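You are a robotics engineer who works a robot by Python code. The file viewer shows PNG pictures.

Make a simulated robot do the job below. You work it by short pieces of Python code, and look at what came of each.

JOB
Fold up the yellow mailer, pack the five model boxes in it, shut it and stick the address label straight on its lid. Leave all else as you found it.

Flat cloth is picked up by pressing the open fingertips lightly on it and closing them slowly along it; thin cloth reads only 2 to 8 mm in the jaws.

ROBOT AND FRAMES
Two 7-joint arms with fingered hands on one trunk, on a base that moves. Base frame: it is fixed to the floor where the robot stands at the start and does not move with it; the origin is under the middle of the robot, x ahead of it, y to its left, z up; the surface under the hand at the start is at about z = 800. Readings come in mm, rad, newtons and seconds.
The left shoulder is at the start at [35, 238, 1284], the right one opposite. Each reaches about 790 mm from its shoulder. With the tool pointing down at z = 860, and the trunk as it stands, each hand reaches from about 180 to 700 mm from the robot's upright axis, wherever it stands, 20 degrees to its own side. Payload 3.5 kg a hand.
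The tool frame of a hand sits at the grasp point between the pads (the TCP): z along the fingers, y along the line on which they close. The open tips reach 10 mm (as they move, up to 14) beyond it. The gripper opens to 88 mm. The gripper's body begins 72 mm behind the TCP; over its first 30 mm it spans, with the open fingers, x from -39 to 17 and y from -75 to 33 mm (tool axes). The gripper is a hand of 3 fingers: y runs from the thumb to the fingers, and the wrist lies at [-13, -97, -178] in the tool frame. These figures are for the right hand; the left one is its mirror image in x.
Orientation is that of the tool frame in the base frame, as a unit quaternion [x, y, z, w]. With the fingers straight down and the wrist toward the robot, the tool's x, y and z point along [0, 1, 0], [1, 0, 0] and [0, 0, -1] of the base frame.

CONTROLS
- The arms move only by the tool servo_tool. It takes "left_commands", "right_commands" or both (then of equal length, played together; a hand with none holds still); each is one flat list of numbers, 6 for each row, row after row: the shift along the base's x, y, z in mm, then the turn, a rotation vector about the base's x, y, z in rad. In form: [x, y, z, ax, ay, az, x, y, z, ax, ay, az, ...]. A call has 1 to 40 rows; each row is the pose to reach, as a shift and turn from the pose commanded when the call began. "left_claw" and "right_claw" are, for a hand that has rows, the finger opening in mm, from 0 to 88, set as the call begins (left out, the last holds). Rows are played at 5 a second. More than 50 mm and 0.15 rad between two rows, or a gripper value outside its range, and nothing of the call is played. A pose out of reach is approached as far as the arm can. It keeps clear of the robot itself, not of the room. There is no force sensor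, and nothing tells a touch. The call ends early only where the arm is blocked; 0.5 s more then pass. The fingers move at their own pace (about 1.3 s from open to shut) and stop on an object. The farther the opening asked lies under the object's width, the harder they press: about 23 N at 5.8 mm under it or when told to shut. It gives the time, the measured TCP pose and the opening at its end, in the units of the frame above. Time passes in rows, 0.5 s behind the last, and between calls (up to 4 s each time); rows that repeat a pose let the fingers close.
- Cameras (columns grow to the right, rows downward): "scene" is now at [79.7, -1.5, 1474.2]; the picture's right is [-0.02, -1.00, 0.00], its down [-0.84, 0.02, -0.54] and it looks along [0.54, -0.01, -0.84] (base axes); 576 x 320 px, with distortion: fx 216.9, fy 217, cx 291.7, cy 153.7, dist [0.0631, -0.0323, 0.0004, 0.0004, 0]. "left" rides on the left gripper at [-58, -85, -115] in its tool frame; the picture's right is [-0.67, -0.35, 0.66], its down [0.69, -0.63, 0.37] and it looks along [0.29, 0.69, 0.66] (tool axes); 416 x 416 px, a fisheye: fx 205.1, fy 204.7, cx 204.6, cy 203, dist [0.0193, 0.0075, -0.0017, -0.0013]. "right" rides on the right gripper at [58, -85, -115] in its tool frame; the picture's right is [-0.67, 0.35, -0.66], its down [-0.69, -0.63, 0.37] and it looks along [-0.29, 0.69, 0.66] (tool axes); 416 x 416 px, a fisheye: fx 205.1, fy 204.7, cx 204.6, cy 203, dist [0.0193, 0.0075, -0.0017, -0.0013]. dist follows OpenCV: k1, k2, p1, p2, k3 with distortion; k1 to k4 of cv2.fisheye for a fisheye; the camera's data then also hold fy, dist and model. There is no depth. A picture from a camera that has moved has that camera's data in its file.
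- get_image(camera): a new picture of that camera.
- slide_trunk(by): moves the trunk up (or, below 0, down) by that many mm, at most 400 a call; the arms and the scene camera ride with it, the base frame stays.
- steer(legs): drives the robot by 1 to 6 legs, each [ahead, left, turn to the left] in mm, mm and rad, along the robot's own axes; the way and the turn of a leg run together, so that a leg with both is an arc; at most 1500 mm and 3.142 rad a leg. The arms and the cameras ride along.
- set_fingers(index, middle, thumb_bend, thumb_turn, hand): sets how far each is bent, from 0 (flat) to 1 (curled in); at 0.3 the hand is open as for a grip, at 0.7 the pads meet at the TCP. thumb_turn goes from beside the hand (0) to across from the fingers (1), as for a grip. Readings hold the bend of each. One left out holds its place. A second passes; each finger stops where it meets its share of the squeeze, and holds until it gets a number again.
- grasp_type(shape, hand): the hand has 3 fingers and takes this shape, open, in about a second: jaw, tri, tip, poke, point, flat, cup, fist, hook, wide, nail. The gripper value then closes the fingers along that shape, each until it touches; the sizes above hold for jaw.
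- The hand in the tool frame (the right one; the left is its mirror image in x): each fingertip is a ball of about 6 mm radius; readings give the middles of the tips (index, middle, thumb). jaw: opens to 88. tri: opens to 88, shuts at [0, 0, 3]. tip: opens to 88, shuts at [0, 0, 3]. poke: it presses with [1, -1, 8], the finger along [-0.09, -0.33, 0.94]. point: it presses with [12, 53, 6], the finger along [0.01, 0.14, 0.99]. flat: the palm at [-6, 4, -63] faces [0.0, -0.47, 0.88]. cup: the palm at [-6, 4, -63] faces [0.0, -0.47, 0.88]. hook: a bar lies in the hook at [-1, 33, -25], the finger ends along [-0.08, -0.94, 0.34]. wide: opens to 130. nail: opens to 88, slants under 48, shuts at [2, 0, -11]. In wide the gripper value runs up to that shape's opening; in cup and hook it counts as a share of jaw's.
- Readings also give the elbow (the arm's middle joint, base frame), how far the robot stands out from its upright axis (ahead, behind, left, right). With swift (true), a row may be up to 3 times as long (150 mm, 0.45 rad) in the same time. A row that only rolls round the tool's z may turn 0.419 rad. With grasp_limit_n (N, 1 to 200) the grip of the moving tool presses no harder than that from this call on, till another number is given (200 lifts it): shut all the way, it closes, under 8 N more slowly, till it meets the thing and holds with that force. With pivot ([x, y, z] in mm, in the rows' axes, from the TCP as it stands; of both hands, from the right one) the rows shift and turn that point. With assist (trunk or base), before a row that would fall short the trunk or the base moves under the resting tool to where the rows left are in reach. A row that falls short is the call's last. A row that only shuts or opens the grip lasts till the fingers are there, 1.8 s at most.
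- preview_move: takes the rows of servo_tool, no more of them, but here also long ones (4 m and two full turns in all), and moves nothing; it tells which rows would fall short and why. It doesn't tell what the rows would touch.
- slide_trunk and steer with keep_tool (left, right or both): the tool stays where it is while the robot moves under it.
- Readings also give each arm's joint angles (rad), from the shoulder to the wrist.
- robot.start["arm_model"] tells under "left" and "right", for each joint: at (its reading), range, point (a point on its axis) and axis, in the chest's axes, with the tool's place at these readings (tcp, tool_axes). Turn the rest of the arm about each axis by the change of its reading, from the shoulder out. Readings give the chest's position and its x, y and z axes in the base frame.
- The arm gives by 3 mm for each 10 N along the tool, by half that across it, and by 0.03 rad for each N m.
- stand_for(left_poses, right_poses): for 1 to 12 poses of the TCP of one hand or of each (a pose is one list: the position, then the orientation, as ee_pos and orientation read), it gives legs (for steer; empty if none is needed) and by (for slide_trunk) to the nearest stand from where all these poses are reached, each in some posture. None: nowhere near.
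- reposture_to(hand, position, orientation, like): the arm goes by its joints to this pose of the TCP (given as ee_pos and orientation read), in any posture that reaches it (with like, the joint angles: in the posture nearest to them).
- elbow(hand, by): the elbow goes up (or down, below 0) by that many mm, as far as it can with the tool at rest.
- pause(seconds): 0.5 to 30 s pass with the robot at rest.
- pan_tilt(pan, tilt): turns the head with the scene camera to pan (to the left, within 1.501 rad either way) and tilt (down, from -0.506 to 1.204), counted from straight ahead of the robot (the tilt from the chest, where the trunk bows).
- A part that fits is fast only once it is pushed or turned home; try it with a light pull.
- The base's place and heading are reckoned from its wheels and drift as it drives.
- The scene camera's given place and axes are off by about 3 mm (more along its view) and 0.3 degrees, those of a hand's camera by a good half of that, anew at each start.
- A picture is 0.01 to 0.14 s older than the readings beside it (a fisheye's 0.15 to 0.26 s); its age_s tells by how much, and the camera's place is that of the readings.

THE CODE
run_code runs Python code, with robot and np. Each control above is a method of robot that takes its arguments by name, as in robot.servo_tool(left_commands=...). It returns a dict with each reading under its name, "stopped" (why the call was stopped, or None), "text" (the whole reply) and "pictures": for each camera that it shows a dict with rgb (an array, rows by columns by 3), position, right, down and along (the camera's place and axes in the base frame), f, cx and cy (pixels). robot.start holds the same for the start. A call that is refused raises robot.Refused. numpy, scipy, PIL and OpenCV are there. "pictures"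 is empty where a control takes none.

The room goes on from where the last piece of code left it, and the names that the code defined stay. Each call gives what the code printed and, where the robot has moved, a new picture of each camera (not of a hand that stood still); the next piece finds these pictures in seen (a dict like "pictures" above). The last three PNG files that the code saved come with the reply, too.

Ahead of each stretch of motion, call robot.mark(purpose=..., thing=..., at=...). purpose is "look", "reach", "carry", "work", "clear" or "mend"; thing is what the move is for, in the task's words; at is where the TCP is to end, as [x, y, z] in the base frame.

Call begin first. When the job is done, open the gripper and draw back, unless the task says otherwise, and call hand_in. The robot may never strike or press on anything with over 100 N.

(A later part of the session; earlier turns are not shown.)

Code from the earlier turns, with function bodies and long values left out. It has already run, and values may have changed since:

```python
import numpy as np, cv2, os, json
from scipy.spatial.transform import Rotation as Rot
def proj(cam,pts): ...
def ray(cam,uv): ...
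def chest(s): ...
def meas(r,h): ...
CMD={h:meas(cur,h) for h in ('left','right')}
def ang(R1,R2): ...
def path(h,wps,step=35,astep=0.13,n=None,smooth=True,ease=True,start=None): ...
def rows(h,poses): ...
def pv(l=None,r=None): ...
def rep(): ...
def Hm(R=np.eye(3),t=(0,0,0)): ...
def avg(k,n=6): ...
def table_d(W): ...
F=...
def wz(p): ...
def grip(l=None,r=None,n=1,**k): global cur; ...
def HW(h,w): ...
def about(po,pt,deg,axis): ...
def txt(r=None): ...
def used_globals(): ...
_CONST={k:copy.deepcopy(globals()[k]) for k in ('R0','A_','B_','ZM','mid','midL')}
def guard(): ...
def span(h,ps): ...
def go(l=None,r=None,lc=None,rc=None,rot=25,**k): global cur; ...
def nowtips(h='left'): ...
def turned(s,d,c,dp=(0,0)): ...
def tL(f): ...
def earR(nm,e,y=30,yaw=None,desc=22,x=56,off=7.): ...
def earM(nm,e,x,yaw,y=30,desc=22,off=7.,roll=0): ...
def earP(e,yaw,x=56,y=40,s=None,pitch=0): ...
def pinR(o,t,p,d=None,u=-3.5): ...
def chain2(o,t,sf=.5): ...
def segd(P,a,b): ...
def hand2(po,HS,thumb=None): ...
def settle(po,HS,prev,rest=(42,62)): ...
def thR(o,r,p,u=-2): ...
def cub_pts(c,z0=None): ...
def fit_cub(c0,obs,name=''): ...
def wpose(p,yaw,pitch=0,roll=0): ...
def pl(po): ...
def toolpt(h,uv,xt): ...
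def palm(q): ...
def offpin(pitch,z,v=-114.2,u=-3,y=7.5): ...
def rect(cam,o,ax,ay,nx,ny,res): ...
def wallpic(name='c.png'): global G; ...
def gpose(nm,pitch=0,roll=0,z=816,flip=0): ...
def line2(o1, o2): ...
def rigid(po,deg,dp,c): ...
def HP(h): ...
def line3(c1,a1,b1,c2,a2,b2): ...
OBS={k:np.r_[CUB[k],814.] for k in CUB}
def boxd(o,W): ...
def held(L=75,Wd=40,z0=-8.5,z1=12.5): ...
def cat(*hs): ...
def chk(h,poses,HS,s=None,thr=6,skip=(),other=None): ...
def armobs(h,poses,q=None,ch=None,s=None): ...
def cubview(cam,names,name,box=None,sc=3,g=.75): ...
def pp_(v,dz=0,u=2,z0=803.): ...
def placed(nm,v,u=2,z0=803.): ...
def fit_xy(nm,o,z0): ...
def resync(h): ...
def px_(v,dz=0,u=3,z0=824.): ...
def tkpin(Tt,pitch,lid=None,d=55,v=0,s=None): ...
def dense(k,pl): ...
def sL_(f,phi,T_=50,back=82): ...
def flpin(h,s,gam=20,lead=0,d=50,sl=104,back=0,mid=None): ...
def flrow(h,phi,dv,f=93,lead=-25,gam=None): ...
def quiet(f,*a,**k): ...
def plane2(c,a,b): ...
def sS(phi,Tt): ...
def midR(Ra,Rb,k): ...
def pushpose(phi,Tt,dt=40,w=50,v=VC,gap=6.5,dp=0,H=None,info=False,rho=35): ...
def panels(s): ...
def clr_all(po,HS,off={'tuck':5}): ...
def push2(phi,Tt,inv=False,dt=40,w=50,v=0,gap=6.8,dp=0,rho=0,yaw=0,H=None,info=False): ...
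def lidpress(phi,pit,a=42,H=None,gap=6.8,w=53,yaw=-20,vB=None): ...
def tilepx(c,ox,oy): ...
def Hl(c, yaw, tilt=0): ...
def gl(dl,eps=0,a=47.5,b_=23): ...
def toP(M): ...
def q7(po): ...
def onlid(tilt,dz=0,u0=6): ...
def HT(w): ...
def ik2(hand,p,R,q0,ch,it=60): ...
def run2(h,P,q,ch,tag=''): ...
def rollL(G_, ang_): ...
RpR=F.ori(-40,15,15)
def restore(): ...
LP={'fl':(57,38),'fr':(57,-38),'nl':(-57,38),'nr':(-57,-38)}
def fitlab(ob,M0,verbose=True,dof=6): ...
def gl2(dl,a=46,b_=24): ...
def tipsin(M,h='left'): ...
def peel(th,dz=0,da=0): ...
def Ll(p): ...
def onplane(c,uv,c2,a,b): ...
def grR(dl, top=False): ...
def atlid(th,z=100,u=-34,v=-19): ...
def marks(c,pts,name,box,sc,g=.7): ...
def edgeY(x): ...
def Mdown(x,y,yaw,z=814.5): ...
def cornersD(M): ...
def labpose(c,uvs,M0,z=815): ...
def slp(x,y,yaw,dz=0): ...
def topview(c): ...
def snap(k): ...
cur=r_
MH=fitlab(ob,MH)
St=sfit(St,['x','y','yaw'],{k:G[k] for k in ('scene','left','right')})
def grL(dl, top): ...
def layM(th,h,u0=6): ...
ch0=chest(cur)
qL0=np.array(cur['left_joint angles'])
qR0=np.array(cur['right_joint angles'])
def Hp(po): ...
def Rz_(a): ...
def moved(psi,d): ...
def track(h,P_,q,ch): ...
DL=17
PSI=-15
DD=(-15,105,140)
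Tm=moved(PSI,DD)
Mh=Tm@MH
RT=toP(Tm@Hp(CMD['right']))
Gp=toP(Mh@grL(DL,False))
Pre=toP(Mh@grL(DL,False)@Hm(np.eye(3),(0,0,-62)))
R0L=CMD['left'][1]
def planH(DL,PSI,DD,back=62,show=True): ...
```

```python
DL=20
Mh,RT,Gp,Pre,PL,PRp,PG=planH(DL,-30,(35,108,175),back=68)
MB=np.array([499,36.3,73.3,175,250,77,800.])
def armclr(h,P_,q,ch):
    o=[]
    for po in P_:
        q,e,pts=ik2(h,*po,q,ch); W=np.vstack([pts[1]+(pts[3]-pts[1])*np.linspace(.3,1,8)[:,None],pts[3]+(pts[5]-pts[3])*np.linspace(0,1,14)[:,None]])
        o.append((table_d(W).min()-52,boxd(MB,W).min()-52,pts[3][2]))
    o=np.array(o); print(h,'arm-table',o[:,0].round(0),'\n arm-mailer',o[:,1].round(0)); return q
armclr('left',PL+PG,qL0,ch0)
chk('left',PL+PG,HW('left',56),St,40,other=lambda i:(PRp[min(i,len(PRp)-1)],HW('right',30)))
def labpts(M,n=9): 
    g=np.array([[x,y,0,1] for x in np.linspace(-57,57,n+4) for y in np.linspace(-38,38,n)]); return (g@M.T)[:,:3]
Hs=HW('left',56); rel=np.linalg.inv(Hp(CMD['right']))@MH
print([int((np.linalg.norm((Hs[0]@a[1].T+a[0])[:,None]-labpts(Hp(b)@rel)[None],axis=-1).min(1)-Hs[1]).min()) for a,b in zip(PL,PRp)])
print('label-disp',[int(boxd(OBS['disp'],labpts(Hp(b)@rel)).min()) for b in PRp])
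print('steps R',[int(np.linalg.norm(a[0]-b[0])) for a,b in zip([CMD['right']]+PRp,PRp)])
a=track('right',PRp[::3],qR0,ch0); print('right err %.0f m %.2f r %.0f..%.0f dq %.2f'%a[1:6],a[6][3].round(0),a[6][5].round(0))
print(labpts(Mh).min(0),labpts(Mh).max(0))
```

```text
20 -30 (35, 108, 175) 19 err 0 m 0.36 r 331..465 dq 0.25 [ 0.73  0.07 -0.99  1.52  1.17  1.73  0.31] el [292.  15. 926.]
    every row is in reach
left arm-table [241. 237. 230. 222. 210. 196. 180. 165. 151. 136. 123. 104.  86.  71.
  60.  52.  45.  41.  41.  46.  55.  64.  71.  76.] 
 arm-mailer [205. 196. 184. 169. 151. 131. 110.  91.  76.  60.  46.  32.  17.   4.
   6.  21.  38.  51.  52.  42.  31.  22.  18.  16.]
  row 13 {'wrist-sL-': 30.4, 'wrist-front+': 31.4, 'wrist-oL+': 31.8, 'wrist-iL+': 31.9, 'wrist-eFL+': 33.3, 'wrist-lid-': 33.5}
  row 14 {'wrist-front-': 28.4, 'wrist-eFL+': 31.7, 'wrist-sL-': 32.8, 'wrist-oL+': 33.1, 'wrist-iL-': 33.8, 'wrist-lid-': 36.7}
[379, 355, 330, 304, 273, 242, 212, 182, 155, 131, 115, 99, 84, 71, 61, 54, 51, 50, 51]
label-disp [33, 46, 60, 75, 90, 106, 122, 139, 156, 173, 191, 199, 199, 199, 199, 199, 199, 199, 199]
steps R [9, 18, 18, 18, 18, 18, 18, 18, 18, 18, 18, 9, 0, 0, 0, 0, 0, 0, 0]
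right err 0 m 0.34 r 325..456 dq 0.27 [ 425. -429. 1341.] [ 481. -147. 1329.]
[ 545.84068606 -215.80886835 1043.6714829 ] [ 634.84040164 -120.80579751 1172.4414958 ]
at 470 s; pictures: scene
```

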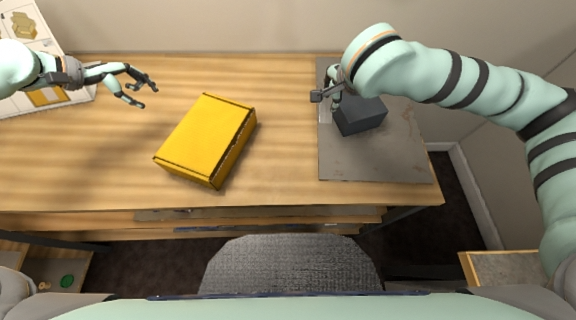

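```python
def chz(dz):
    c=chest(cur); 
    if isinstance(c,tuple): return (c[0]+np.array([0,0,dz]),)+tuple(c[1:])
    c=c.copy(); c[2,3]+=dz; return c
for dz in (0,70):
    ch=chz(dz); sL=(CMD['left'][0]+[0,0,dz],CMD['left'][1])
    Tm=moved(-30,(35,108,205)); Mh_=Tm@MH
    Gp_=toP(Mh_@grL(DL,False)); Pre_=toP(Mh_@grL(DL,False)@Hm(np.eye(3),(0,0,-68)))
    wps=[((525,70,1040+dz/2),midR(R0L,Pre_[1],.3)),((Pre_[0][0]-5,Pre_[0][1]+85,1085),midR(R0L,Pre_[1],.68)),Pre_]
    P1=path('left',wps,step=45,astep=.135,start=sL)+path('left',[Gp_],start=Pre_,step=25)
    a=track('left',P1,qL0,ch); print('dz',dz,'take err %.0f m %.2f r %.0f..%.0f dq %.2f'%a[1:6],a[0].round(2),a[6][3].round(0)); armclr('left',P1,qL0,ch)
    Lp=toP(layM(50,48)@grL(DL,False)); P2=path('left',[(Lp[0]+[0,0,75],Lp[1]),Lp],start=Gp_,step=45,astep=.14)
    b=track('left',P2,a[0],ch); print('   lay err %.0f m %.2f r %.0f..%.0f dq %.2f'%b[1:6],b[0].round(2),b[6][3].round(0),b[6][5].round(0)); armclr('left',P2,a[0],ch)
```

```text
dz 0 take err 0 m 0.24 r 300..451 dq 0.34 [ 0.79  0.1  -0.99  1.6   1.22  1.76  0.22] [306.  19. 936.]
left arm-table [244. 247. 246. 243. 236. 224. 214. 204. 193. 182. 171. 154. 125. 100.
  83.  73.  66.  61.  59.  64.  70.  77.  84.] 
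 arm-mailer [208. 205. 199. 189. 176. 160. 143. 129. 117. 105.  94.  81.  65.  46.
  29.  23.  26.  33.  35.  27.  20.  18.  21.]
   lay err 0 m 0.56 r 378..444 dq 0.11 [ 0.38  1.36 -0.94  1.77  0.21  1.1  -0.57] [ 150.  316. 1090.] [365. 238. 917.]
left arm-table [ 85.  85.  87.  88.  80.  74.  69.  66.  65.  66.  68.  72.  77.  84.
  91.  99. 107. 115. 123. 130. 136. 136.  91.  65.] 
 arm-mailer [ 20.  16.  15.  12.   8.   0.  -8. -11. -12. -11.  -9.  -5.   0.   8.
  22.  37.  52.  65.  76.  85.  91.  92.  60.  47.]
dz 70 take err 0 m 0.36 r 338..489 dq 0.26 [ 0.68  0.05 -1.    1.41  1.1   1.72  0.44] [278.   8. 986.]
left arm-table [311. 307. 300. 290. 277. 261. 242. 224. 207. 190. 174. 154. 138. 124.
 112. 101.  91.  79.  74.  83. 101. 119. 128.] 
 arm-mailer [266. 258. 247. 233. 214. 192. 169. 149. 131. 113.  97.  82.  67.  55.
  51.  55.  63.  72.  74.  69.  67.  67.  69.]
   lay err 0 m 0.50 r 417..480 dq 0.14 [ 0.32  1.16 -0.91  1.54  0.01  1.19 -0.57] [ 152.  293. 1101.] [365. 238. 917.]
left arm-table [121. 109.  98.  88.  80.  74.  69.  66.  65.  66.  68.  72.  77.  84.
  91.  99. 107. 115. 123. 130. 136. 136.  91.  65.] 
 arm-mailer [ 64.  53.  43.  32.  20.   3.  -8. -11. -12. -11.  -9.  -5.   0.   8.
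  22.  37.  52.  65.  76.  85.  91.  92.  60.  47.]
at 470 s; pictures: none, as the robot has not moved
```

```python
cu=(np.array([70.,-218,1240]),Rz_(np.degrees(.09))@Rot.from_euler('y',.03).as_matrix())
for nm,Rp in (('RpR',RpR),('-20,20,20',F.ori(-20,20,20))):
    P_=[(F.w([u,v,78]),Rp) for u,v in ((-45,0),(-45,30),(-45,-30),(55,-30),(55,30))]
    P_=path('right',[P_[0]],step=45)[::2]+P_
    a=track('right',P_,qR0,cu); print(nm,'err %.0f m %.2f r %.0f..%.0f'%a[1:5],a[6][3].round(0),a[6][5].round(0))
```

```text
RpR err 0 m 0.18 r 353..564 [ 353. -294. 1093.] [ 396.  -21. 1016.]
-20,20,20 err 0 m 0.25 r 353..571 [ 350. -323. 1065.] [ 442.  -59. 1000.]
at 470 s; pictures: none, as the robot has not moved
```

```python
restore()
relH=np.linalg.inv(Hp(meas(cur,'right')))@MH
robot.mark(purpose='carry',thing='address label',at=[540,-275,1045])
cur=robot.slide_trunk(by=70); print(cur['text'][:300])
robot.mark(purpose='reach',thing='address label',at=[float(x) for x in Gp[0]+[0,0,30]])
cur=robot.grasp_type(shape='jaw',hand='left'); rep()
for h in ('left','right'):
    CMD[h]=meas(cur,h); d=resync(h); CMD[h]=(CMD[h][0]+d,CMD[h][1]); print(h,CMD[h][0].round(1))
print(cur['chest position'],cur['chest axes'],cur['robot x, y, heading'])
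```

```text
clock: 471.0
left_ee_pos: [538.7, 163.6, 1018.9]
left_orientation: [0.754, 0.597, -0.217, 0.17]
left_grip_width: 38.3
left_shape: tip
left_bend: [0.51, 0.93, 0.52, 1.0]
left_fingertips: [[-0.1, 26.0, 4.4], [7.3, -3.0, -39.7], [0.0, -26.2, 2.7]]
left_joint angles: [0.59, 1.309, -0.559, 1.525, 2.29, -
left t 472.0 tcp [133.   -0.8 220.1] err [ 0.   0.3 70.1] rot [ 0.001  0.001 -0.005] w 86.3 tips [[129.9, -48.2, 221.0], [140.9, -46.2, 211.7], [129.4, 49.3, 219.5]] elbow [179.9, 309.4, 1182.9]
right t 472.0 tcp [-285.6 -127.9  244.6] err [ 0.7  1.1 69.6] rot [0.002 0.008 0.002] w 30.6 tips [[-271.4, -143.9, 241.5], [-284.0, -150.3, 241.6], [-295.9, -108.3, 241.7]] elbow [407.2, -591.0, 1213.2]
left cmd shift [ 0.1  0.6 -0.4]
left [ 538.2  164.  1019.7]
right cmd shift [ 0.9 -0.9  0.4]
right [ 540.1 -274.9 1045. ]
[64.3, -218.0, 1240.8] [[0.9945, 0.0895, -0.055], [-0.0897, 0.996, -0.001], [0.0547, 0.0059, 0.9985]] [76.7, -221.0, 0.09]
at 472 s; pictures: scene, right, left
```

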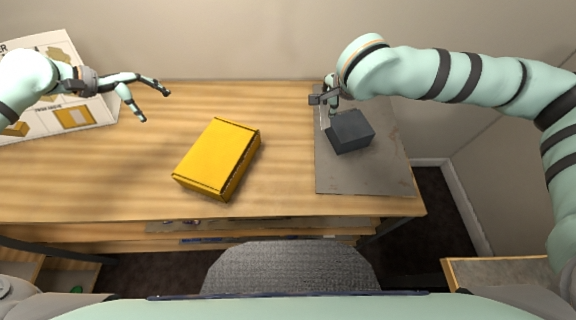

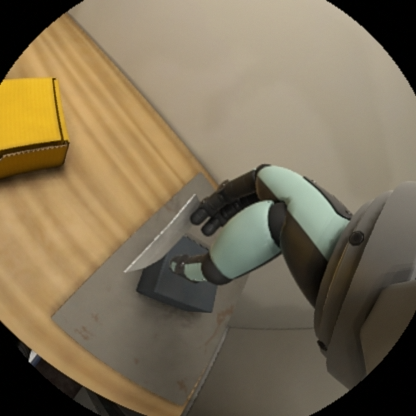

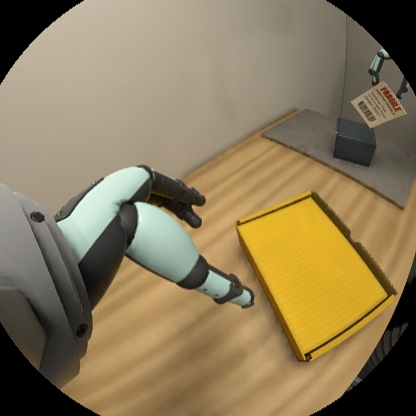

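```python
ch0=chest(cur); qL0=np.array(cur['left_joint angles']); qR0=np.array(cur['right_joint angles']); R0L=CMD['left'][1]
MH=Hp(meas(cur,'right'))@relH
Tm=moved(-30,(35,108,135)); Mh=Tm@MH; RT=toP(Tm@Hp(CMD['right']))
Gp=toP(Mh@grL(DL,False)); Pre=toP(Mh@grL(DL,False)@Hm(np.eye(3),(0,0,-68)))
wps=[((530,72,1062),midR(R0L,Pre[1],.3)),((Pre[0][0]-3,Pre[0][1]+85,1078),midR(R0L,Pre[1],.68)),Pre]
PL=path('left',wps,step=45,astep=.135); PG=path('left',[Gp],start=Pre,step=25)
PR=path('right',[RT],n=12); PRp=PR+[PR[-1]]*(len(PL)-len(PR))
a=track('left',PL+PG,qL0,ch0); print('take err %.0f m %.2f r %.0f..%.0f dq %.2f'%a[1:6],a[0].round(2)); armclr('left',PL+PG,qL0,ch0)
chk('left',PL+PG,HW('left',60),St,40,other=lambda i:(PRp[min(i,len(PRp)-1)],HW('right',30)))
Hs=HW('left',60)
print([int((np.linalg.norm((Hs[0]@a_[1].T+a_[0])[:,None]-labpts(Hp(b)@relH)[None],axis=-1).min(1)-Hs[1]).min()) for a_,b in zip(PL,PRp)])
t=pv(PL+PG,PRp+[PR[-1]]*len(PG)); print(Pre[0],Gp[0],RT[0])
```

```text
take err 0 m 0.37 r 363..501 dq 0.31 [ 0.67  0.03 -1.01  1.32  1.14  1.71  0.49]
left arm-table [309. 301. 290. 275. 257. 239. 222. 205. 193. 182. 165. 148. 133. 121.
 110. 100.  89.  79.  74.  83. 101. 119. 127.] 
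 arm-mailer [264. 253. 239. 223. 203. 181. 158. 138. 121. 105.  90.  75.  61.  52.
  52.  59.  69.  80.  82.  78.  77.  79.  81.]
[381, 358, 334, 308, 276, 244, 211, 176, 143, 114, 94, 78, 65, 56, 51, 49, 50, 51, 53]
preview: left hand would fall short: row 19 (row 19: the arm would meet the robot's body; short by 6.0 mm and 0.052 rad; another posture of the arm reaches the last pose; with assist the robot looks for a place from which the rows are in reach)
left fingertips at the last pose, as now bent (base frame): [[612.0, -147.0, 1081.0], [619.0, -157.0, 1075.0], [555.0, -219.0, 1111.0]]
right fingertips at the last pose, as now bent (base frame): [[596.0, -169.0, 1177.0], [592.0, -183.0, 1177.0], [554.0, -160.0, 1177.0]]
[ 543.06057492 -174.0943903  1038.88152587] [ 584.2021674  -183.12463819 1092.26526863] [ 575.1273063  -166.93649833 1179.9969355 ]
at 472 s; pictures: scene
```

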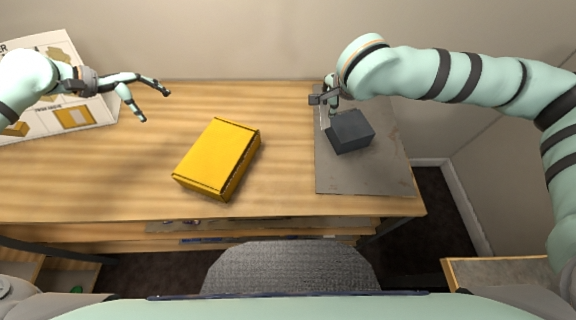

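```python
def planH2(DL,PSI,DD,back=68):
    Tm=moved(PSI,DD); Mh=Tm@MH; RT=toP(Tm@Hp(CMD['right']))
    Gp=toP(Mh@grL(DL,False)); Pre=toP(Mh@grL(DL,False)@Hm(np.eye(3),(0,0,-back)))
    wps=[((535,75,1065),midR(R0L,Pre[1],.3)),((Pre[0][0]-3,Pre[0][1]+85,Pre[0][2]+30),midR(R0L,Pre[1],.68)),Pre]
    PL=path('left',wps,step=45,astep=.135); PG=path('left',[Gp],start=Pre,step=25)
    PR=path('right',[RT],n=13); PRp=PR+[PR[-1]]*(len(PL)-len(PR))
    a=track('left',PL+PG,qL0,ch0); print(DL,PSI,DD,len(PL),'err %.0f m %.2f r %.0f..%.0f dq %.2f'%a[1:6],a[0].round(2),'el',a[6][3].round(0))
    t=robot.preview_move(left_commands=rows('left',PL+PG),right_commands=rows('right',PRp+[PR[-1]]*len(PG)))['text']; print('   ',t.split('\n')[0][:130])
    return Mh,RT,Gp,Pre,PL,PRp,PG
for a_ in ((20,-38,(35,115,135)),(20,-30,(45,115,165)),(20,-38,(45,120,160)),(20,-45,(45,120,150))):
    planH2(*a_)
```

```text
20 -38 (35, 115, 135) 19 err 135 m 0.02 r 375..479 dq 0.41 [ 0.09 -0.38 -0.    1.47  2.84 -0.61 -0.92] el [126. -85. 961.]
    left hand would fall short: row 15, 16, 17, 18, 19, 20, 21, 22, 23 (row 15: the arm would meet the robot's body; short by 14.0 mm 
20 -30 (45, 115, 165) 19 err 0 m 0.43 r 358..486 dq 0.42 [ 0.72  0.07 -1.    1.4   1.22  1.71  0.42] el [ 285.   14. 1010.]
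    every row is in reach
20 -38 (45, 120, 160) 19 err 0 m 0.45 r 368..470 dq 0.34 [ 0.6   0.09 -0.91  1.49  1.25  1.41  0.58] el [257.  27. 989.]
    every row is in reach
20 -45 (45, 120, 150) 18 err 96 m 0.02 r 379..464 dq 0.43 [ 0.11 -0.38 -0.07  1.54  2.84 -0.44 -0.83] el [133. -87. 963.]
    left hand would fall short: row 15, 16, 17, 18, 19, 20, 21, 22 (row 15: the arm would meet the robot's body; short by 12.0 mm and
at 472 s; pictures: scene
```

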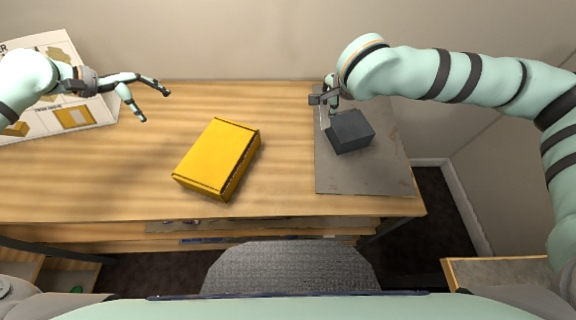

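```python
Tm=moved(-33,(45,118,165)); Mh=Tm@MH; RT=toP(Tm@Hp(CMD['right']))
Gp=toP(Mh@grL(DL,False)); Pre=toP(Mh@grL(DL,False)@Hm(np.eye(3),(0,0,-68)))
def qtrace(P_):
    q=qL0.copy(); Q=[]
    for po in P_: q,e,pts=ik2('left',*po,q,ch0); Q.append(np.r_[q,e])
    return np.array(Q)
for w1,w2 in (((535,75,1065),(-3,85,30)),((535,60,1085),(-3,70,40)),((535,45,1075),(-3,55,25))):
    wps=[(w1,midR(R0L,Pre[1],.3)),(Pre[0]+w2,midR(R0L,Pre[1],.68)),Pre]
    PL=path('left',wps,step=45,astep=.135); Q=qtrace(PL); print(w1,w2,'dq %.2f'%np.abs(np.diff(Q[:,:7],axis=0)).max(),'q5',Q[::2,4].round(1),'q6',Q[::2,5].round(1),'err',Q[:,7].max().round())
    PR=path('right',[RT],n=13); PRp=PR+[PR[-1]]*(len(PL)-len(PR))
    print(' label clr',[int((np.linalg.norm((Hs[0]@a_[1].T+a_[0])[:,None]-labpts(Hp(b)@relH)[None],axis=-1).min(1)-Hs[1]).min()) for a_,b in zip(PL,PRp)][8:])
    print('  ',robot.preview_move(left_commands=rows('left',PL),right_commands=rows('right',PRp))['text'].split('\n')[0][:130])
```

```text
(535, 75, 1065) (-3, 85, 30) dq 0.40 q5 [2.3 2.3 2.2 2.  1.7 1.8 1.6 1.4 1.1 1. ] q6 [-1.1 -0.9 -0.8 -0.5 -0.2  0.4  0.6  0.8  1.1  1.5] err 0.0
 label clr [149, 120, 98, 83, 73, 63, 56, 52, 51, 52, 53]
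   every row is in reach
(535, 60, 1085) (-3, 70, 40) dq 0.44 q5 [2.3 2.3 2.2 1.9 1.3 1.  0.8 0.7 0.8 0.9] q6 [-1.1 -0.9 -0.7 -0.4 -0.3 -0.3 -0.1  0.2  0.8  1.3] err 0.0
 label clr [127, 98, 79, 68, 60, 54, 50, 50, 50, 51, 53]
   every row is in reach
(535, 45, 1075) (-3, 55, 25) dq 0.40 q5 [2.3 2.2 2.1 1.9 1.1 0.9 0.7 0.7 0.8 0.9] q6 [-1.1 -0.9 -0.7 -0.3 -0.2 -0.2 -0.   0.3  0.8  1.3] err 0.0
 label clr [116, 93, 78, 69, 63, 58, 54, 51, 49, 51, 53]
   every row is in reach
at 472 s; pictures: scene
```

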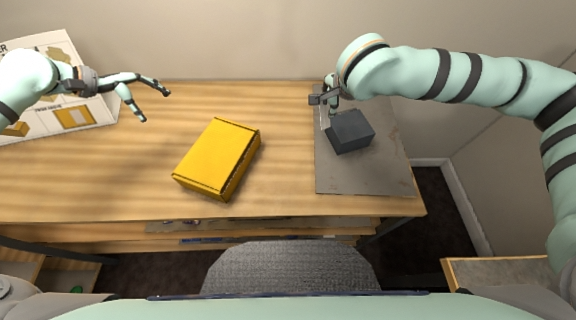

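```python
restore()
wps=[((535,55,1082),midR(R0L,Pre[1],.3)),(Pre[0]+(-3,62,32),midR(R0L,Pre[1],.68)),Pre]
PL=path('left',wps,step=45,astep=.135); PR=path('right',[RT],n=14); PRp=PR+[PR[-1]]*(len(PL)-len(PR))
PG=path('left',[Gp],start=Pre,step=25)
t=pv(PL+PG,PRp+[PR[-1]]*len(PG))
assert 'short' not in t
robot.mark(purpose='reach',thing='address label',at=[float(x) for x in Pre[0]])
go(PL,PRp,lc=60,rot=150)
print(cur['left_joint angles'],cur['left_elbow'])
```

```text
preview: every row is in reach
left fingertips at the last pose, as now bent (base frame): [[623.0, -139.0, 1111.0], [630.0, -149.0, 1105.0], [562.0, -208.0, 1141.0]]
right fingertips at the last pose, as now bent (base frame): [[606.0, -161.0, 1207.0], [601.0, -173.0, 1207.0], [564.0, -149.0, 1207.0]]
left 19 rows, span 330 mm 135 deg
right 19 rows, span 208 mm 33 deg
left t 476.8 tcp [-175.  -109.3  269.9] err [-0.2 -0.7  1. ] rot [ 0.005  0.002 -0.003] w 59.7 tips [[-141.7, -123.3, 262.2], [-149.4, -132.0, 255.5], [-206.5, -95.5, 285.6]] elbow [182.4, -9.7, 954.0]
right t 476.8 tcp [-160.8 -137.9  409.4] err [-0.6  0.3 -0.6] rot [-0.003  0.     0.006] w 30.6 tips [[-157.5, -159.0, 406.4], [-171.5, -157.6, 406.5], [-158.9, -115.8, 406.4]] elbow [425.7, -409.5, 1363.6]
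[0.323, -0.049, -0.773, 1.471, 0.932, 1.293, 0.703] [182.4, -9.7, 954.0]
at 477 s; pictures: scene, right, left
```

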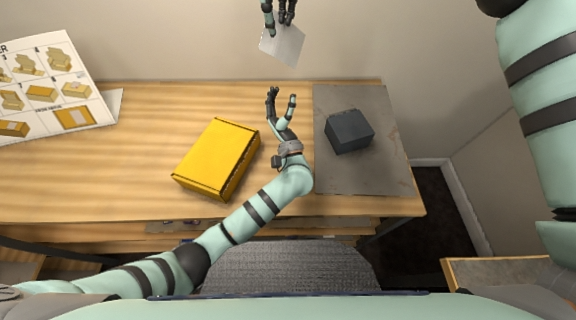

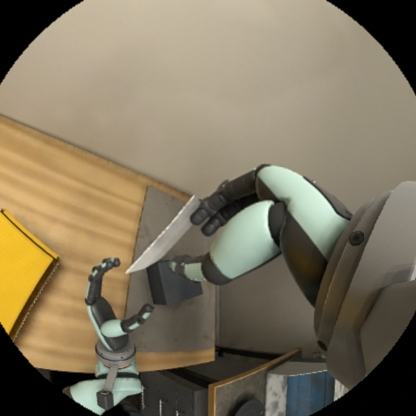

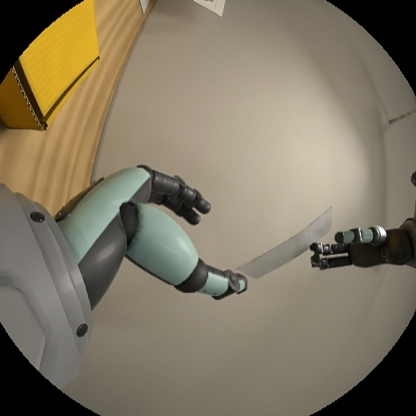

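```python
Gs=avg('scene',5); Gl=avg('left',5); Gr=avg('right',5)
Mh=Hp(meas(cur,'right'))@relH
cs=[(Mh@np.r_[LP[k],0,1])[:3] for k in ('nr','nl','fl','fr')]
for c,n in ((Gs,'s'),(Gl,'l'),(Gr,'r')): print(n,[proj(c,p).round(1) for p in cs])
bS=(240,0,330,90); bL=(215,185,355,305); bR=(100,170,240,300)
marks(Gs,cs,'s.png',bS,9,1.); marks(Gl,cs,'l.png',bL,7,1.); marks(Gr,cs,'r.png',bR,7,1.)
```

```text
s [array([270.4,   3.1]), array([253.4,  42.6]), array([290.7,  72.5]), array([305.6,  40.7])]
l [array([326.6, 231.8]), array([332.8, 196.9]), array([237.7, 260. ]), array([253.2, 280.4])]
r [array([197.9, 189.8]), array([117.1, 263. ]), array([154.4, 263.8]), array([199.8, 222.1])]
at 477 s; pictures: s.png, l.png, r.png
```

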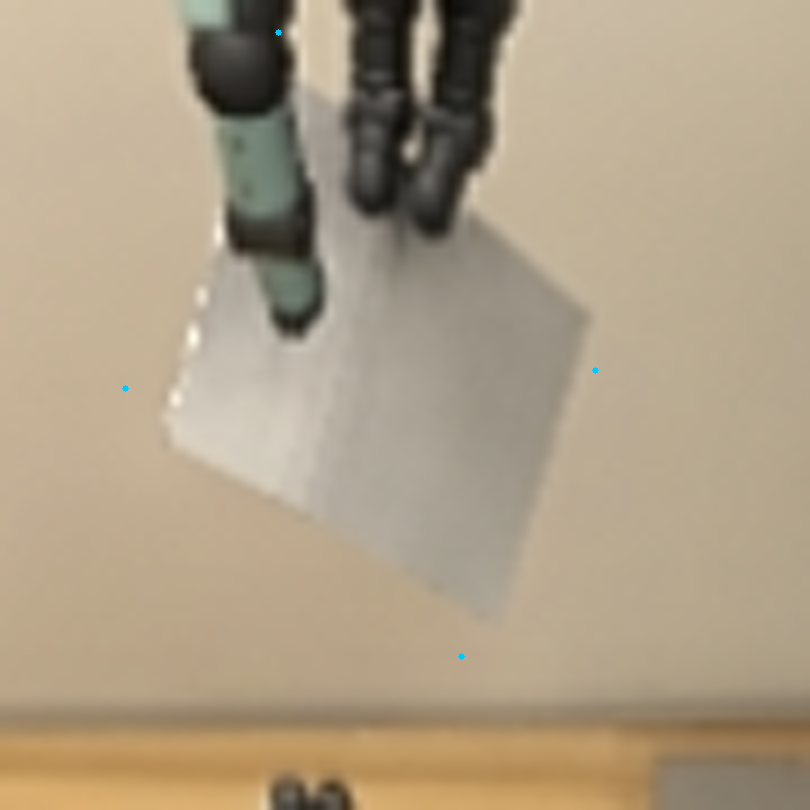

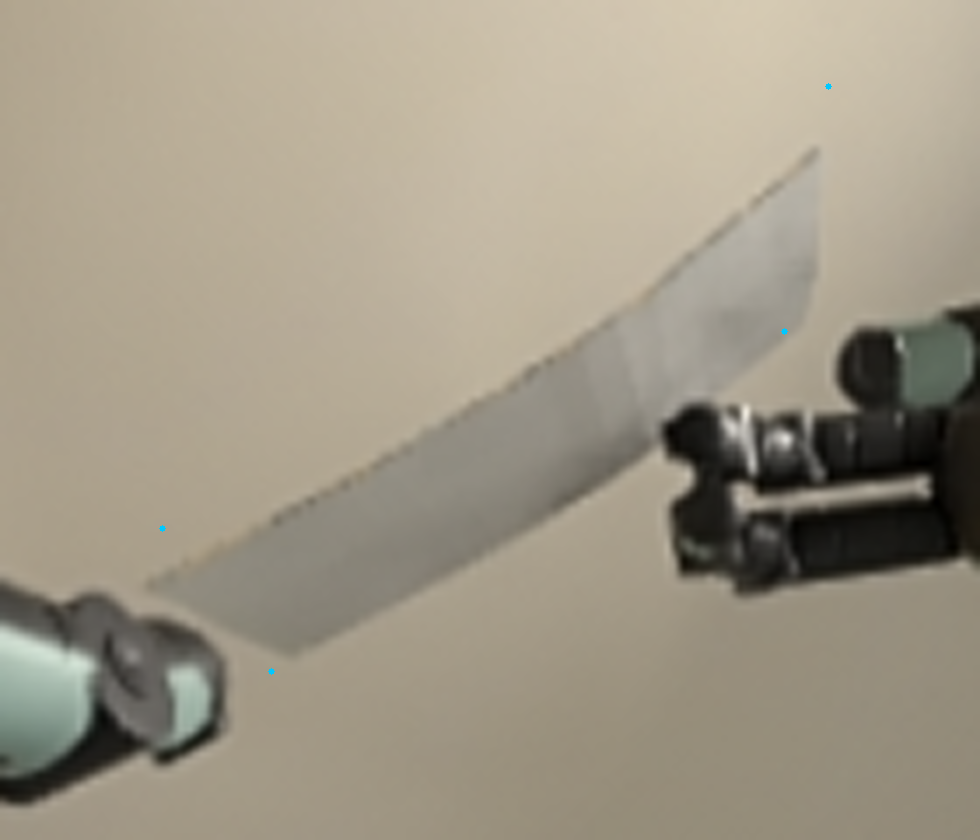

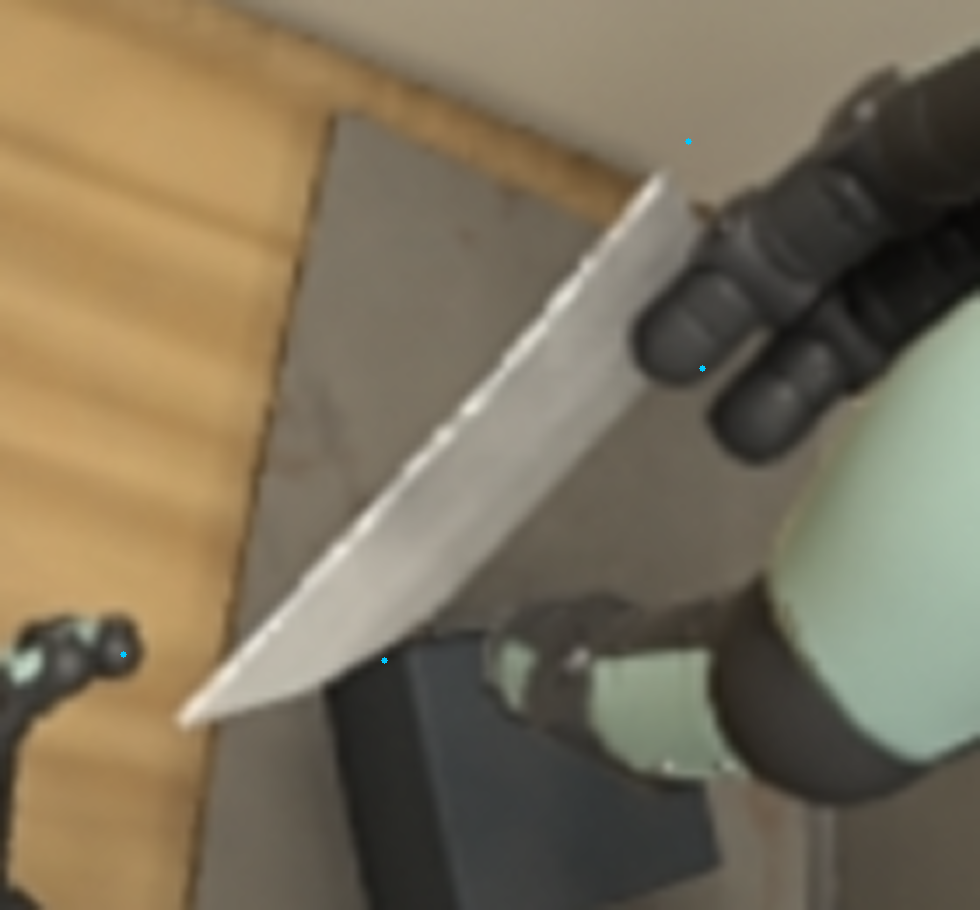

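```python
pS=lambda x,y:np.array([bS[0]+(x+.5)/9-.5,bS[1]+(y+.5)/9-.5]); pLf=lambda x,y:np.array([bL[0]+(x+.5)/7-.5,bL[1]+(y+.5)/7-.5]); pRr=lambda x,y:np.array([bR[0]+(x+.5)/7-.5,bR[1]+(y+.5)/7-.5])
obs={'fl':[(Gs,pS(498,627)),(Gl,pLf(141,585))],'fr':[(Gs,pS(595,317)),(Gl,pLf(293,660))],'nl':[(Gs,pS(161,440)),(Gl,pLf(820,143)),(Gr,pRr(175,726))],'nr':[(Gl,pLf(812,318)),(Gr,pRr(665,166))]}
def tri2(o):
    A=np.zeros((3,3)); b=np.zeros(3)
    for c,uv in o:
        d=ray(c,*uv) if ray.__code__.co_argcount==3 else ray(c,uv); d=np.array(d)/np.linalg.norm(d); Pm=np.eye(3)-np.outer(d,d); A+=Pm; b+=Pm@np.array(c['position'])
    X=np.linalg.solve(A,b); return X,[np.abs(proj(c,X)-uv).max().round(1) for c,uv in o]
CN={}
for k,o in obs.items():
    CN[k],r_=tri2(o); print(k,CN[k].round(1),r_,'in predicted frame',(np.linalg.inv(Mh)@np.r_[CN[k],1])[:3].round(1))
for a_,b_ in (('fl','fr'),('fl','nl'),('nl','nr'),('fr','nr')): print(a_,b_,np.linalg.norm(CN[a_]-CN[b_]).round(1))
```

```text
fl [ 596.6 -189.3 1103.6] [np.float64(0.1), np.float64(0.2)] in predicted frame [64.  26.2 -0.4]
fr [ 650.6 -209.3 1153.1] [np.float64(0.0), np.float64(0.1)] in predicted frame [ 52.8 -48.7   3.3]
nl [ 552.2 -119.7 1180.9] [np.float64(0.7), np.float64(1.2), np.float64(1.0)] in predicted frame [-47.7  42.2  -7. ]
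nr [ 607.1 -137.7 1232.3] [np.float64(0.4), np.float64(0.8)] in predicted frame [-61.4 -33.8  -2.1]
fl fr 75.9
fl nl 113.1
nl nr 77.3
fr nr 115.3
at 477 s; pictures: none, as the robot has not moved
```

```python
# E edge points: ray from left cam cut with the plane of the scene camera's edge line
r1,r2=ray(Gs,pS(498,627)),ray(Gs,pS(310,512)); nS=np.cross(r1,r2); cS=np.array(Gs['position'])
EP=[]
for xy in ((141,585),(272,520),(400,450),(525,372),(645,297)):
    d=ray(Gl,pLf(*xy)); c0=np.array(Gl['position']); X=c0+d*((cS-c0)@nS)/(d@nS); EP.append(X); print(xy,(np.linalg.inv(Mh)@np.r_[X,1])[:3].round(1))
yv=CN['fl']-CN['fr']; yv/=np.linalg.norm(yv); xv=EP[0]-EP[2]; xv-=yv*(xv@yv); xv/=np.linalg.norm(xv); nv=np.cross(xv,yv)
Rl=np.array([xv,yv,nv]).T; ME=Hm(Rl,CN['fl']-Rl@np.array([57,38,0])); print(ME.round(3))
print('tips now in label frame',tipsin(ME))
for dl in (20,17):
    G2=toP(ME@grL(dl,False)); mid=toP(ME@grL(dl,False)@Hm(np.eye(3),(0,0,-32)))
    P_=path('left',[mid,G2],step=18); print(dl,len(P_),'turn %.1f'%np.degrees(ang(G2[1],CMD['left'][1])),G2[0].round(0)); t=pv(P_)
```

```text
(141, 585) [64.1 26.3 -0.5]
(272, 520) [43.8 29.1 -3.4]
(400, 450) [24.1 31.8 -5.8]
(525, 372) [ 4.4 34.3 -7.3]
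(645, 297) [-14.6  36.8  -9.2]
[[ 4.340000e-01 -7.110000e-01  5.520000e-01  5.988560e+02]
 [-5.640000e-01  2.630000e-01  7.830000e-01 -1.671970e+02]
 [-7.020000e-01 -6.520000e-01 -2.870000e-01  1.168418e+03]
 [ 0.000000e+00  0.000000e+00  0.000000e+00  1.000000e+00]]
tips now in label frame [array([46.5, 93.7, 43.3]), array([59.5, 91.2, 40.9]), array([ 40.9,  96.5, -30.8])]
20 6 turn 11.9 [ 600. -183. 1124.]
preview: every row is in reach
left fingertips at the last pose, as now bent (base frame): [[619.0, -153.0, 1119.0], [628.0, -161.0, 1113.0], [581.0, -213.0, 1138.0]]
17 6 turn 9.9 [ 600. -183. 1124.]
preview: every row is in reach
left fingertips at the last pose, as now bent (base frame): [[619.0, -153.0, 1119.0], [628.0, -161.0, 1112.0], [582.0, -213.0, 1138.0]]
at 477 s; pictures: scene
```

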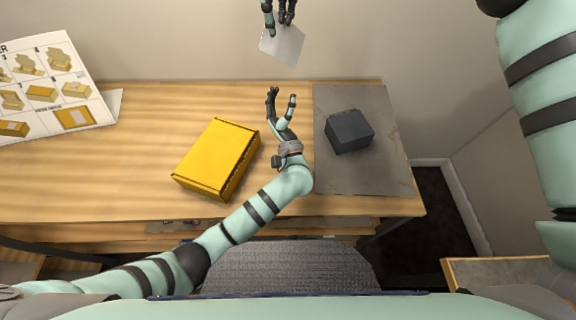

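```python
restore()
G2=toP(ME@grL(20,False)); mid=toP(ME@grL(20,False)@Hm(np.eye(3),(0,0,-34)))
P_=path('left',[mid,G2],step=20)
robot.mark(purpose='reach',thing='address label',at=[float(x) for x in G2[0]])
go(P_,lc=40)
print(tipsin(ME))
Gs=avg('scene',4); Gl=avg('left',4); Gr=avg('right',4)
cs=[CN[k] for k in CN]+[(ME@np.array([41,21,0,1]))[:3]]
bL=(170,140,370,320)
marks(Gs,cs,'s.png',(235,0,335,110),8,1.); marks(Gl,cs,'l.png',bL,5,1.); marks(Gr,cs,'r.png',(90,170,240,320),6,1.)
```

```text
Traceback (most recent call last):
  File "code357", line 6, in <module>
    go(P_,lc=40)
    ~~^^^^^^^^^^
  File "code115", line 12, in go
    guard()
    ~~~~~^^
  File "code115", line 5, in guard
    for k,v in _CONST.items(): assert np.allclose(globals()[k],v),'overwritten '+k
                                      ~~~~~~~~~~~^^^^^^^^^^^^^^^^
ValueError: setting an array element with a sequence. The requested array has an inhomogeneous shape after 2 dimensions. The detected shape was (2, 3) + inhomogeneous part.
at 477 s; pictures: none, as the robot has not moved
```

```python
for k,v in _CONST.items():
    try: ok=np.allclose(globals()[k],v)
    except Exception: ok=False
    print(k,ok,np.shape(v))
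```

```text
R0 True (3, 3)
A_ True ()
B_ True ()
ZM True ()
mid False (3,)
midL True (3,)
at 477 s; pictures: none, as the robot has not moved
```

```python
mid=np.array(_CONST['mid']); restore()
G2=toP(ME@grL(20,False)); Gm=toP(ME@grL(20,False)@Hm(np.eye(3),(0,0,-34)))
P_=path('left',[Gm,G2],step=20)
robot.mark(purpose='reach',thing='address label',at=[float(x) for x in G2[0]])
go(P_,lc=40)
print(tipsin(ME))
Gs=avg('scene',4); Gl=avg('left',4); Gr=avg('right',4)
cs=[CN[k] for k in CN]+[(ME@np.array([41,21,0,1]))[:3]]
bL=(170,140,370,320)
marks(Gs,cs,'s.png',(235,0,335,110),8,1.); marks(Gl,cs,'l.png',bL,5,1.); marks(Gr,cs,'r.png',(90,170,240,320),6,1.)
```

```text
left 5 rows, span 76 mm 12 deg
left t 478.9 tcp [-182.1 -161.3  323.5] err [-1.  -0.9 -0.6] rot [0.001 0.004 0.001] w 39.7 tips [[-156.1, -166.2, 320.3], [-162.8, -177.6, 314.3], [-205.7, -154.2, 333.0]] elbow [277.7, -43.5, 1012.0]
right t 478.9 tcp [-161.  -137.9  409.5] err [-0.8  0.2 -0.5] rot [-0.003  0.     0.006] w 30.6 tips [[-157.7, -159.1, 406.5], [-171.7, -157.7, 406.6], [-159.1, -115.9, 406.5]] elbow [425.7, -409.5, 1363.6]
[array([36.5, 22.7, 26.5]), array([50.2, 17.7, 25.6]), array([ 41.3,  21.2, -25.8])]
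at 479 s; pictures: scene, left, s.png, l.png, r.png
```

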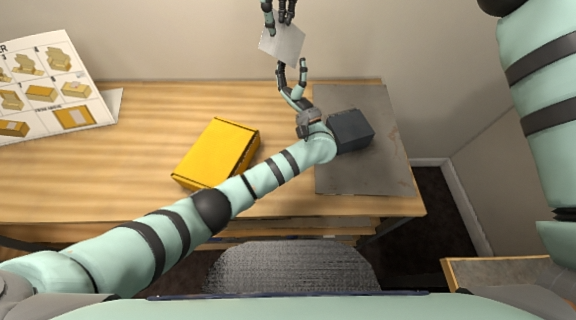

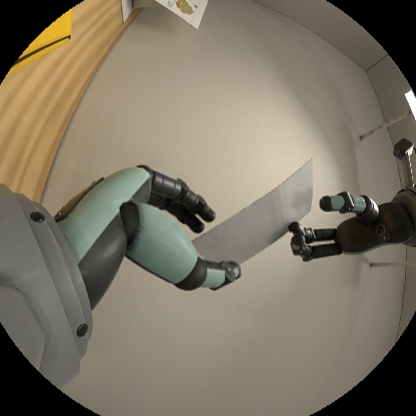

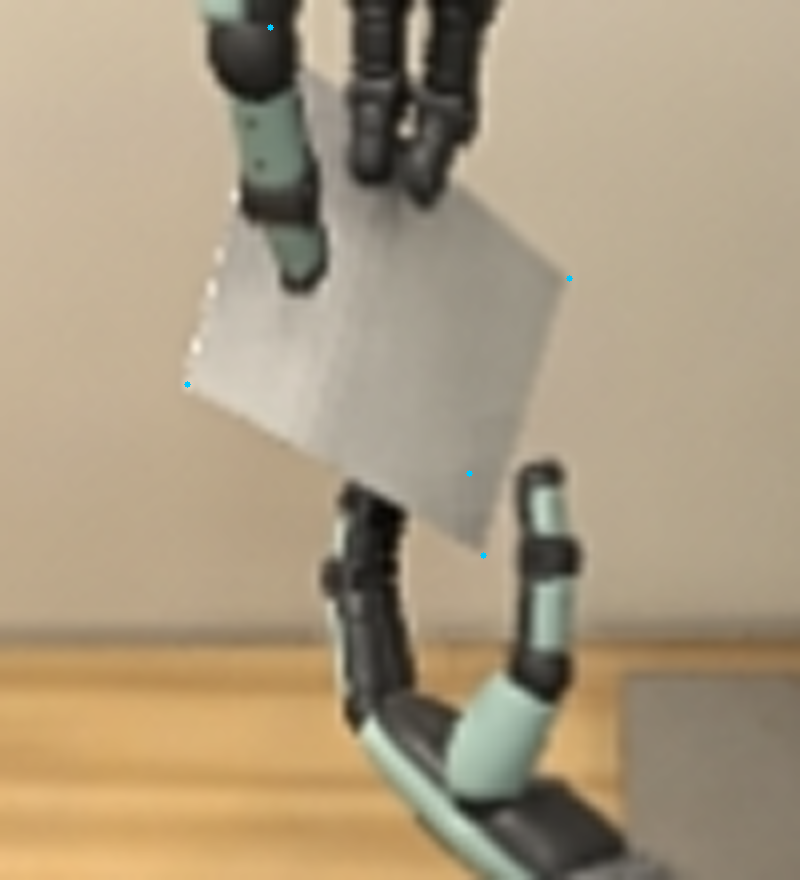

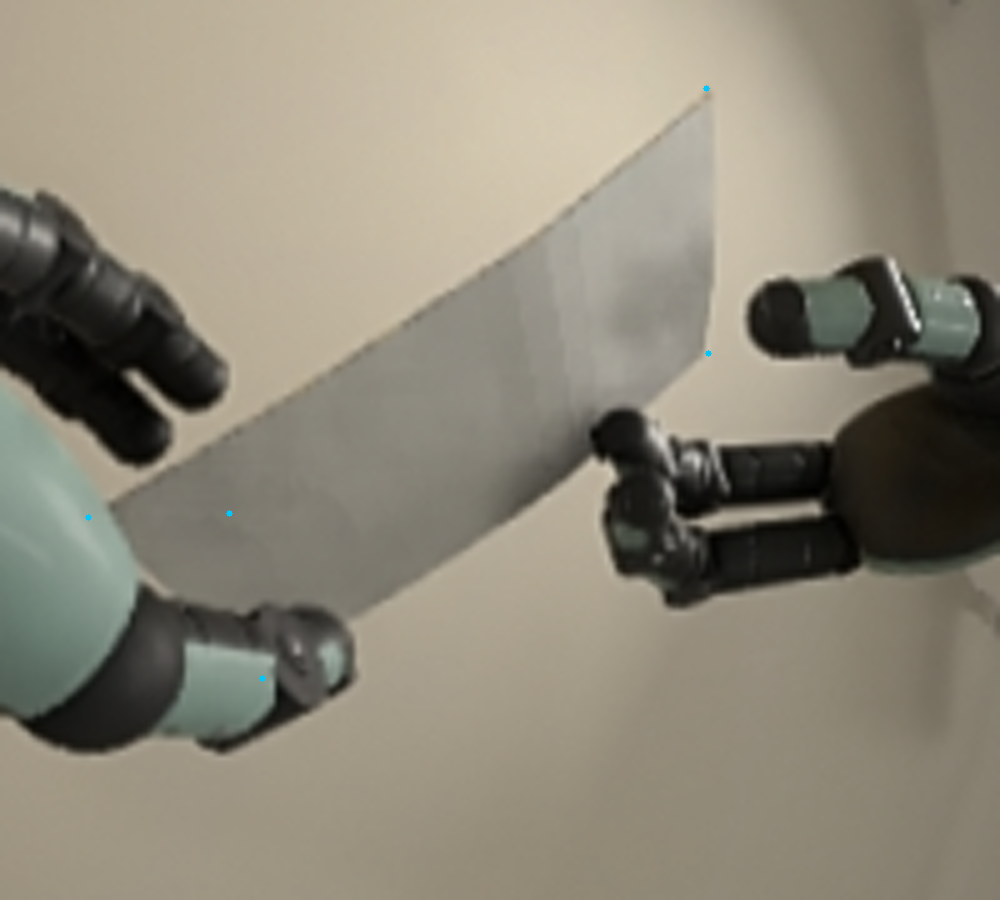

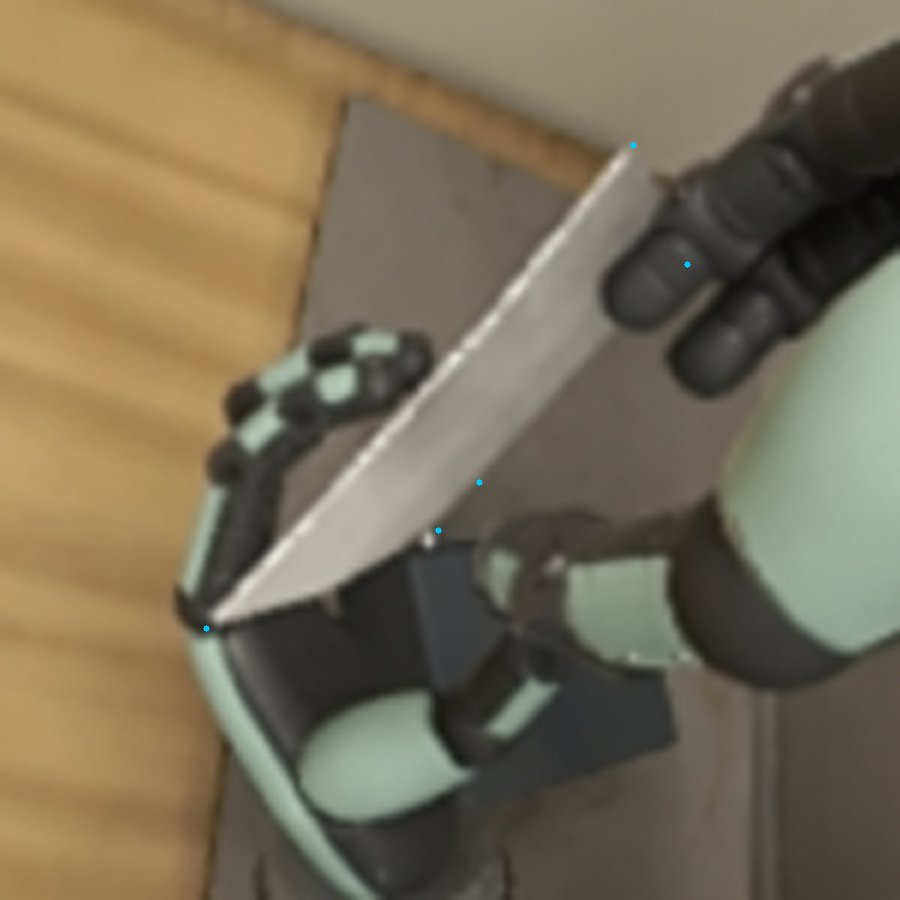

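```python
restore()
robot.mark(purpose='reach',thing='address label',at=[float(x) for x in G2[0]])
grip(l=0,grasp_limit_n=5)
print(cur['left_grip_width'],cur['left_fingertips'],cur['left_bend'],tipsin(ME))
Gs=avg('scene',4); Gl=avg('left',4); Gr=avg('right',4)
marks(Gs,cs,'s.png',(235,0,335,110),8,1.); marks(Gl,cs,'l.png',bL,5,1.); marks(Gr,cs,'r.png',(90,170,240,320),6,1.)
```

```text
left t 481.0 tcp [-182.  -161.2  323.5] err [-0.9 -0.8 -0.6] rot [0.001 0.004 0.001] w 0.0 tips [[-176.5, -160.4, 327.5], [-183.8, -171.1, 322.3], [-188.6, -159.6, 328.6]] elbow [277.7, -43.5, 1012.0]
right t 481.0 tcp [-160.9 -137.8  409.5] err [-0.7  0.3 -0.5] rot [-0.003  0.     0.006] w 30.6 tips [[-157.6, -159.0, 406.5], [-171.7, -157.5, 406.6], [-159.1, -115.7, 406.5]] elbow [428.3, -409.5, 1362.0]
0.0 [[-4.6, 3.6, 3.6], [9.2, 1.7, 3.9], [-0.8, -7.9, 2.9]] [0.7, 0.71, 0.7, 1.0] [array([36.6, 21.5,  4.2]), array([49.4, 16.5,  2.3]), array([40.4, 20.8, -7.3])]
at 481 s; pictures: scene, left, s.png, l.png, r.png
```

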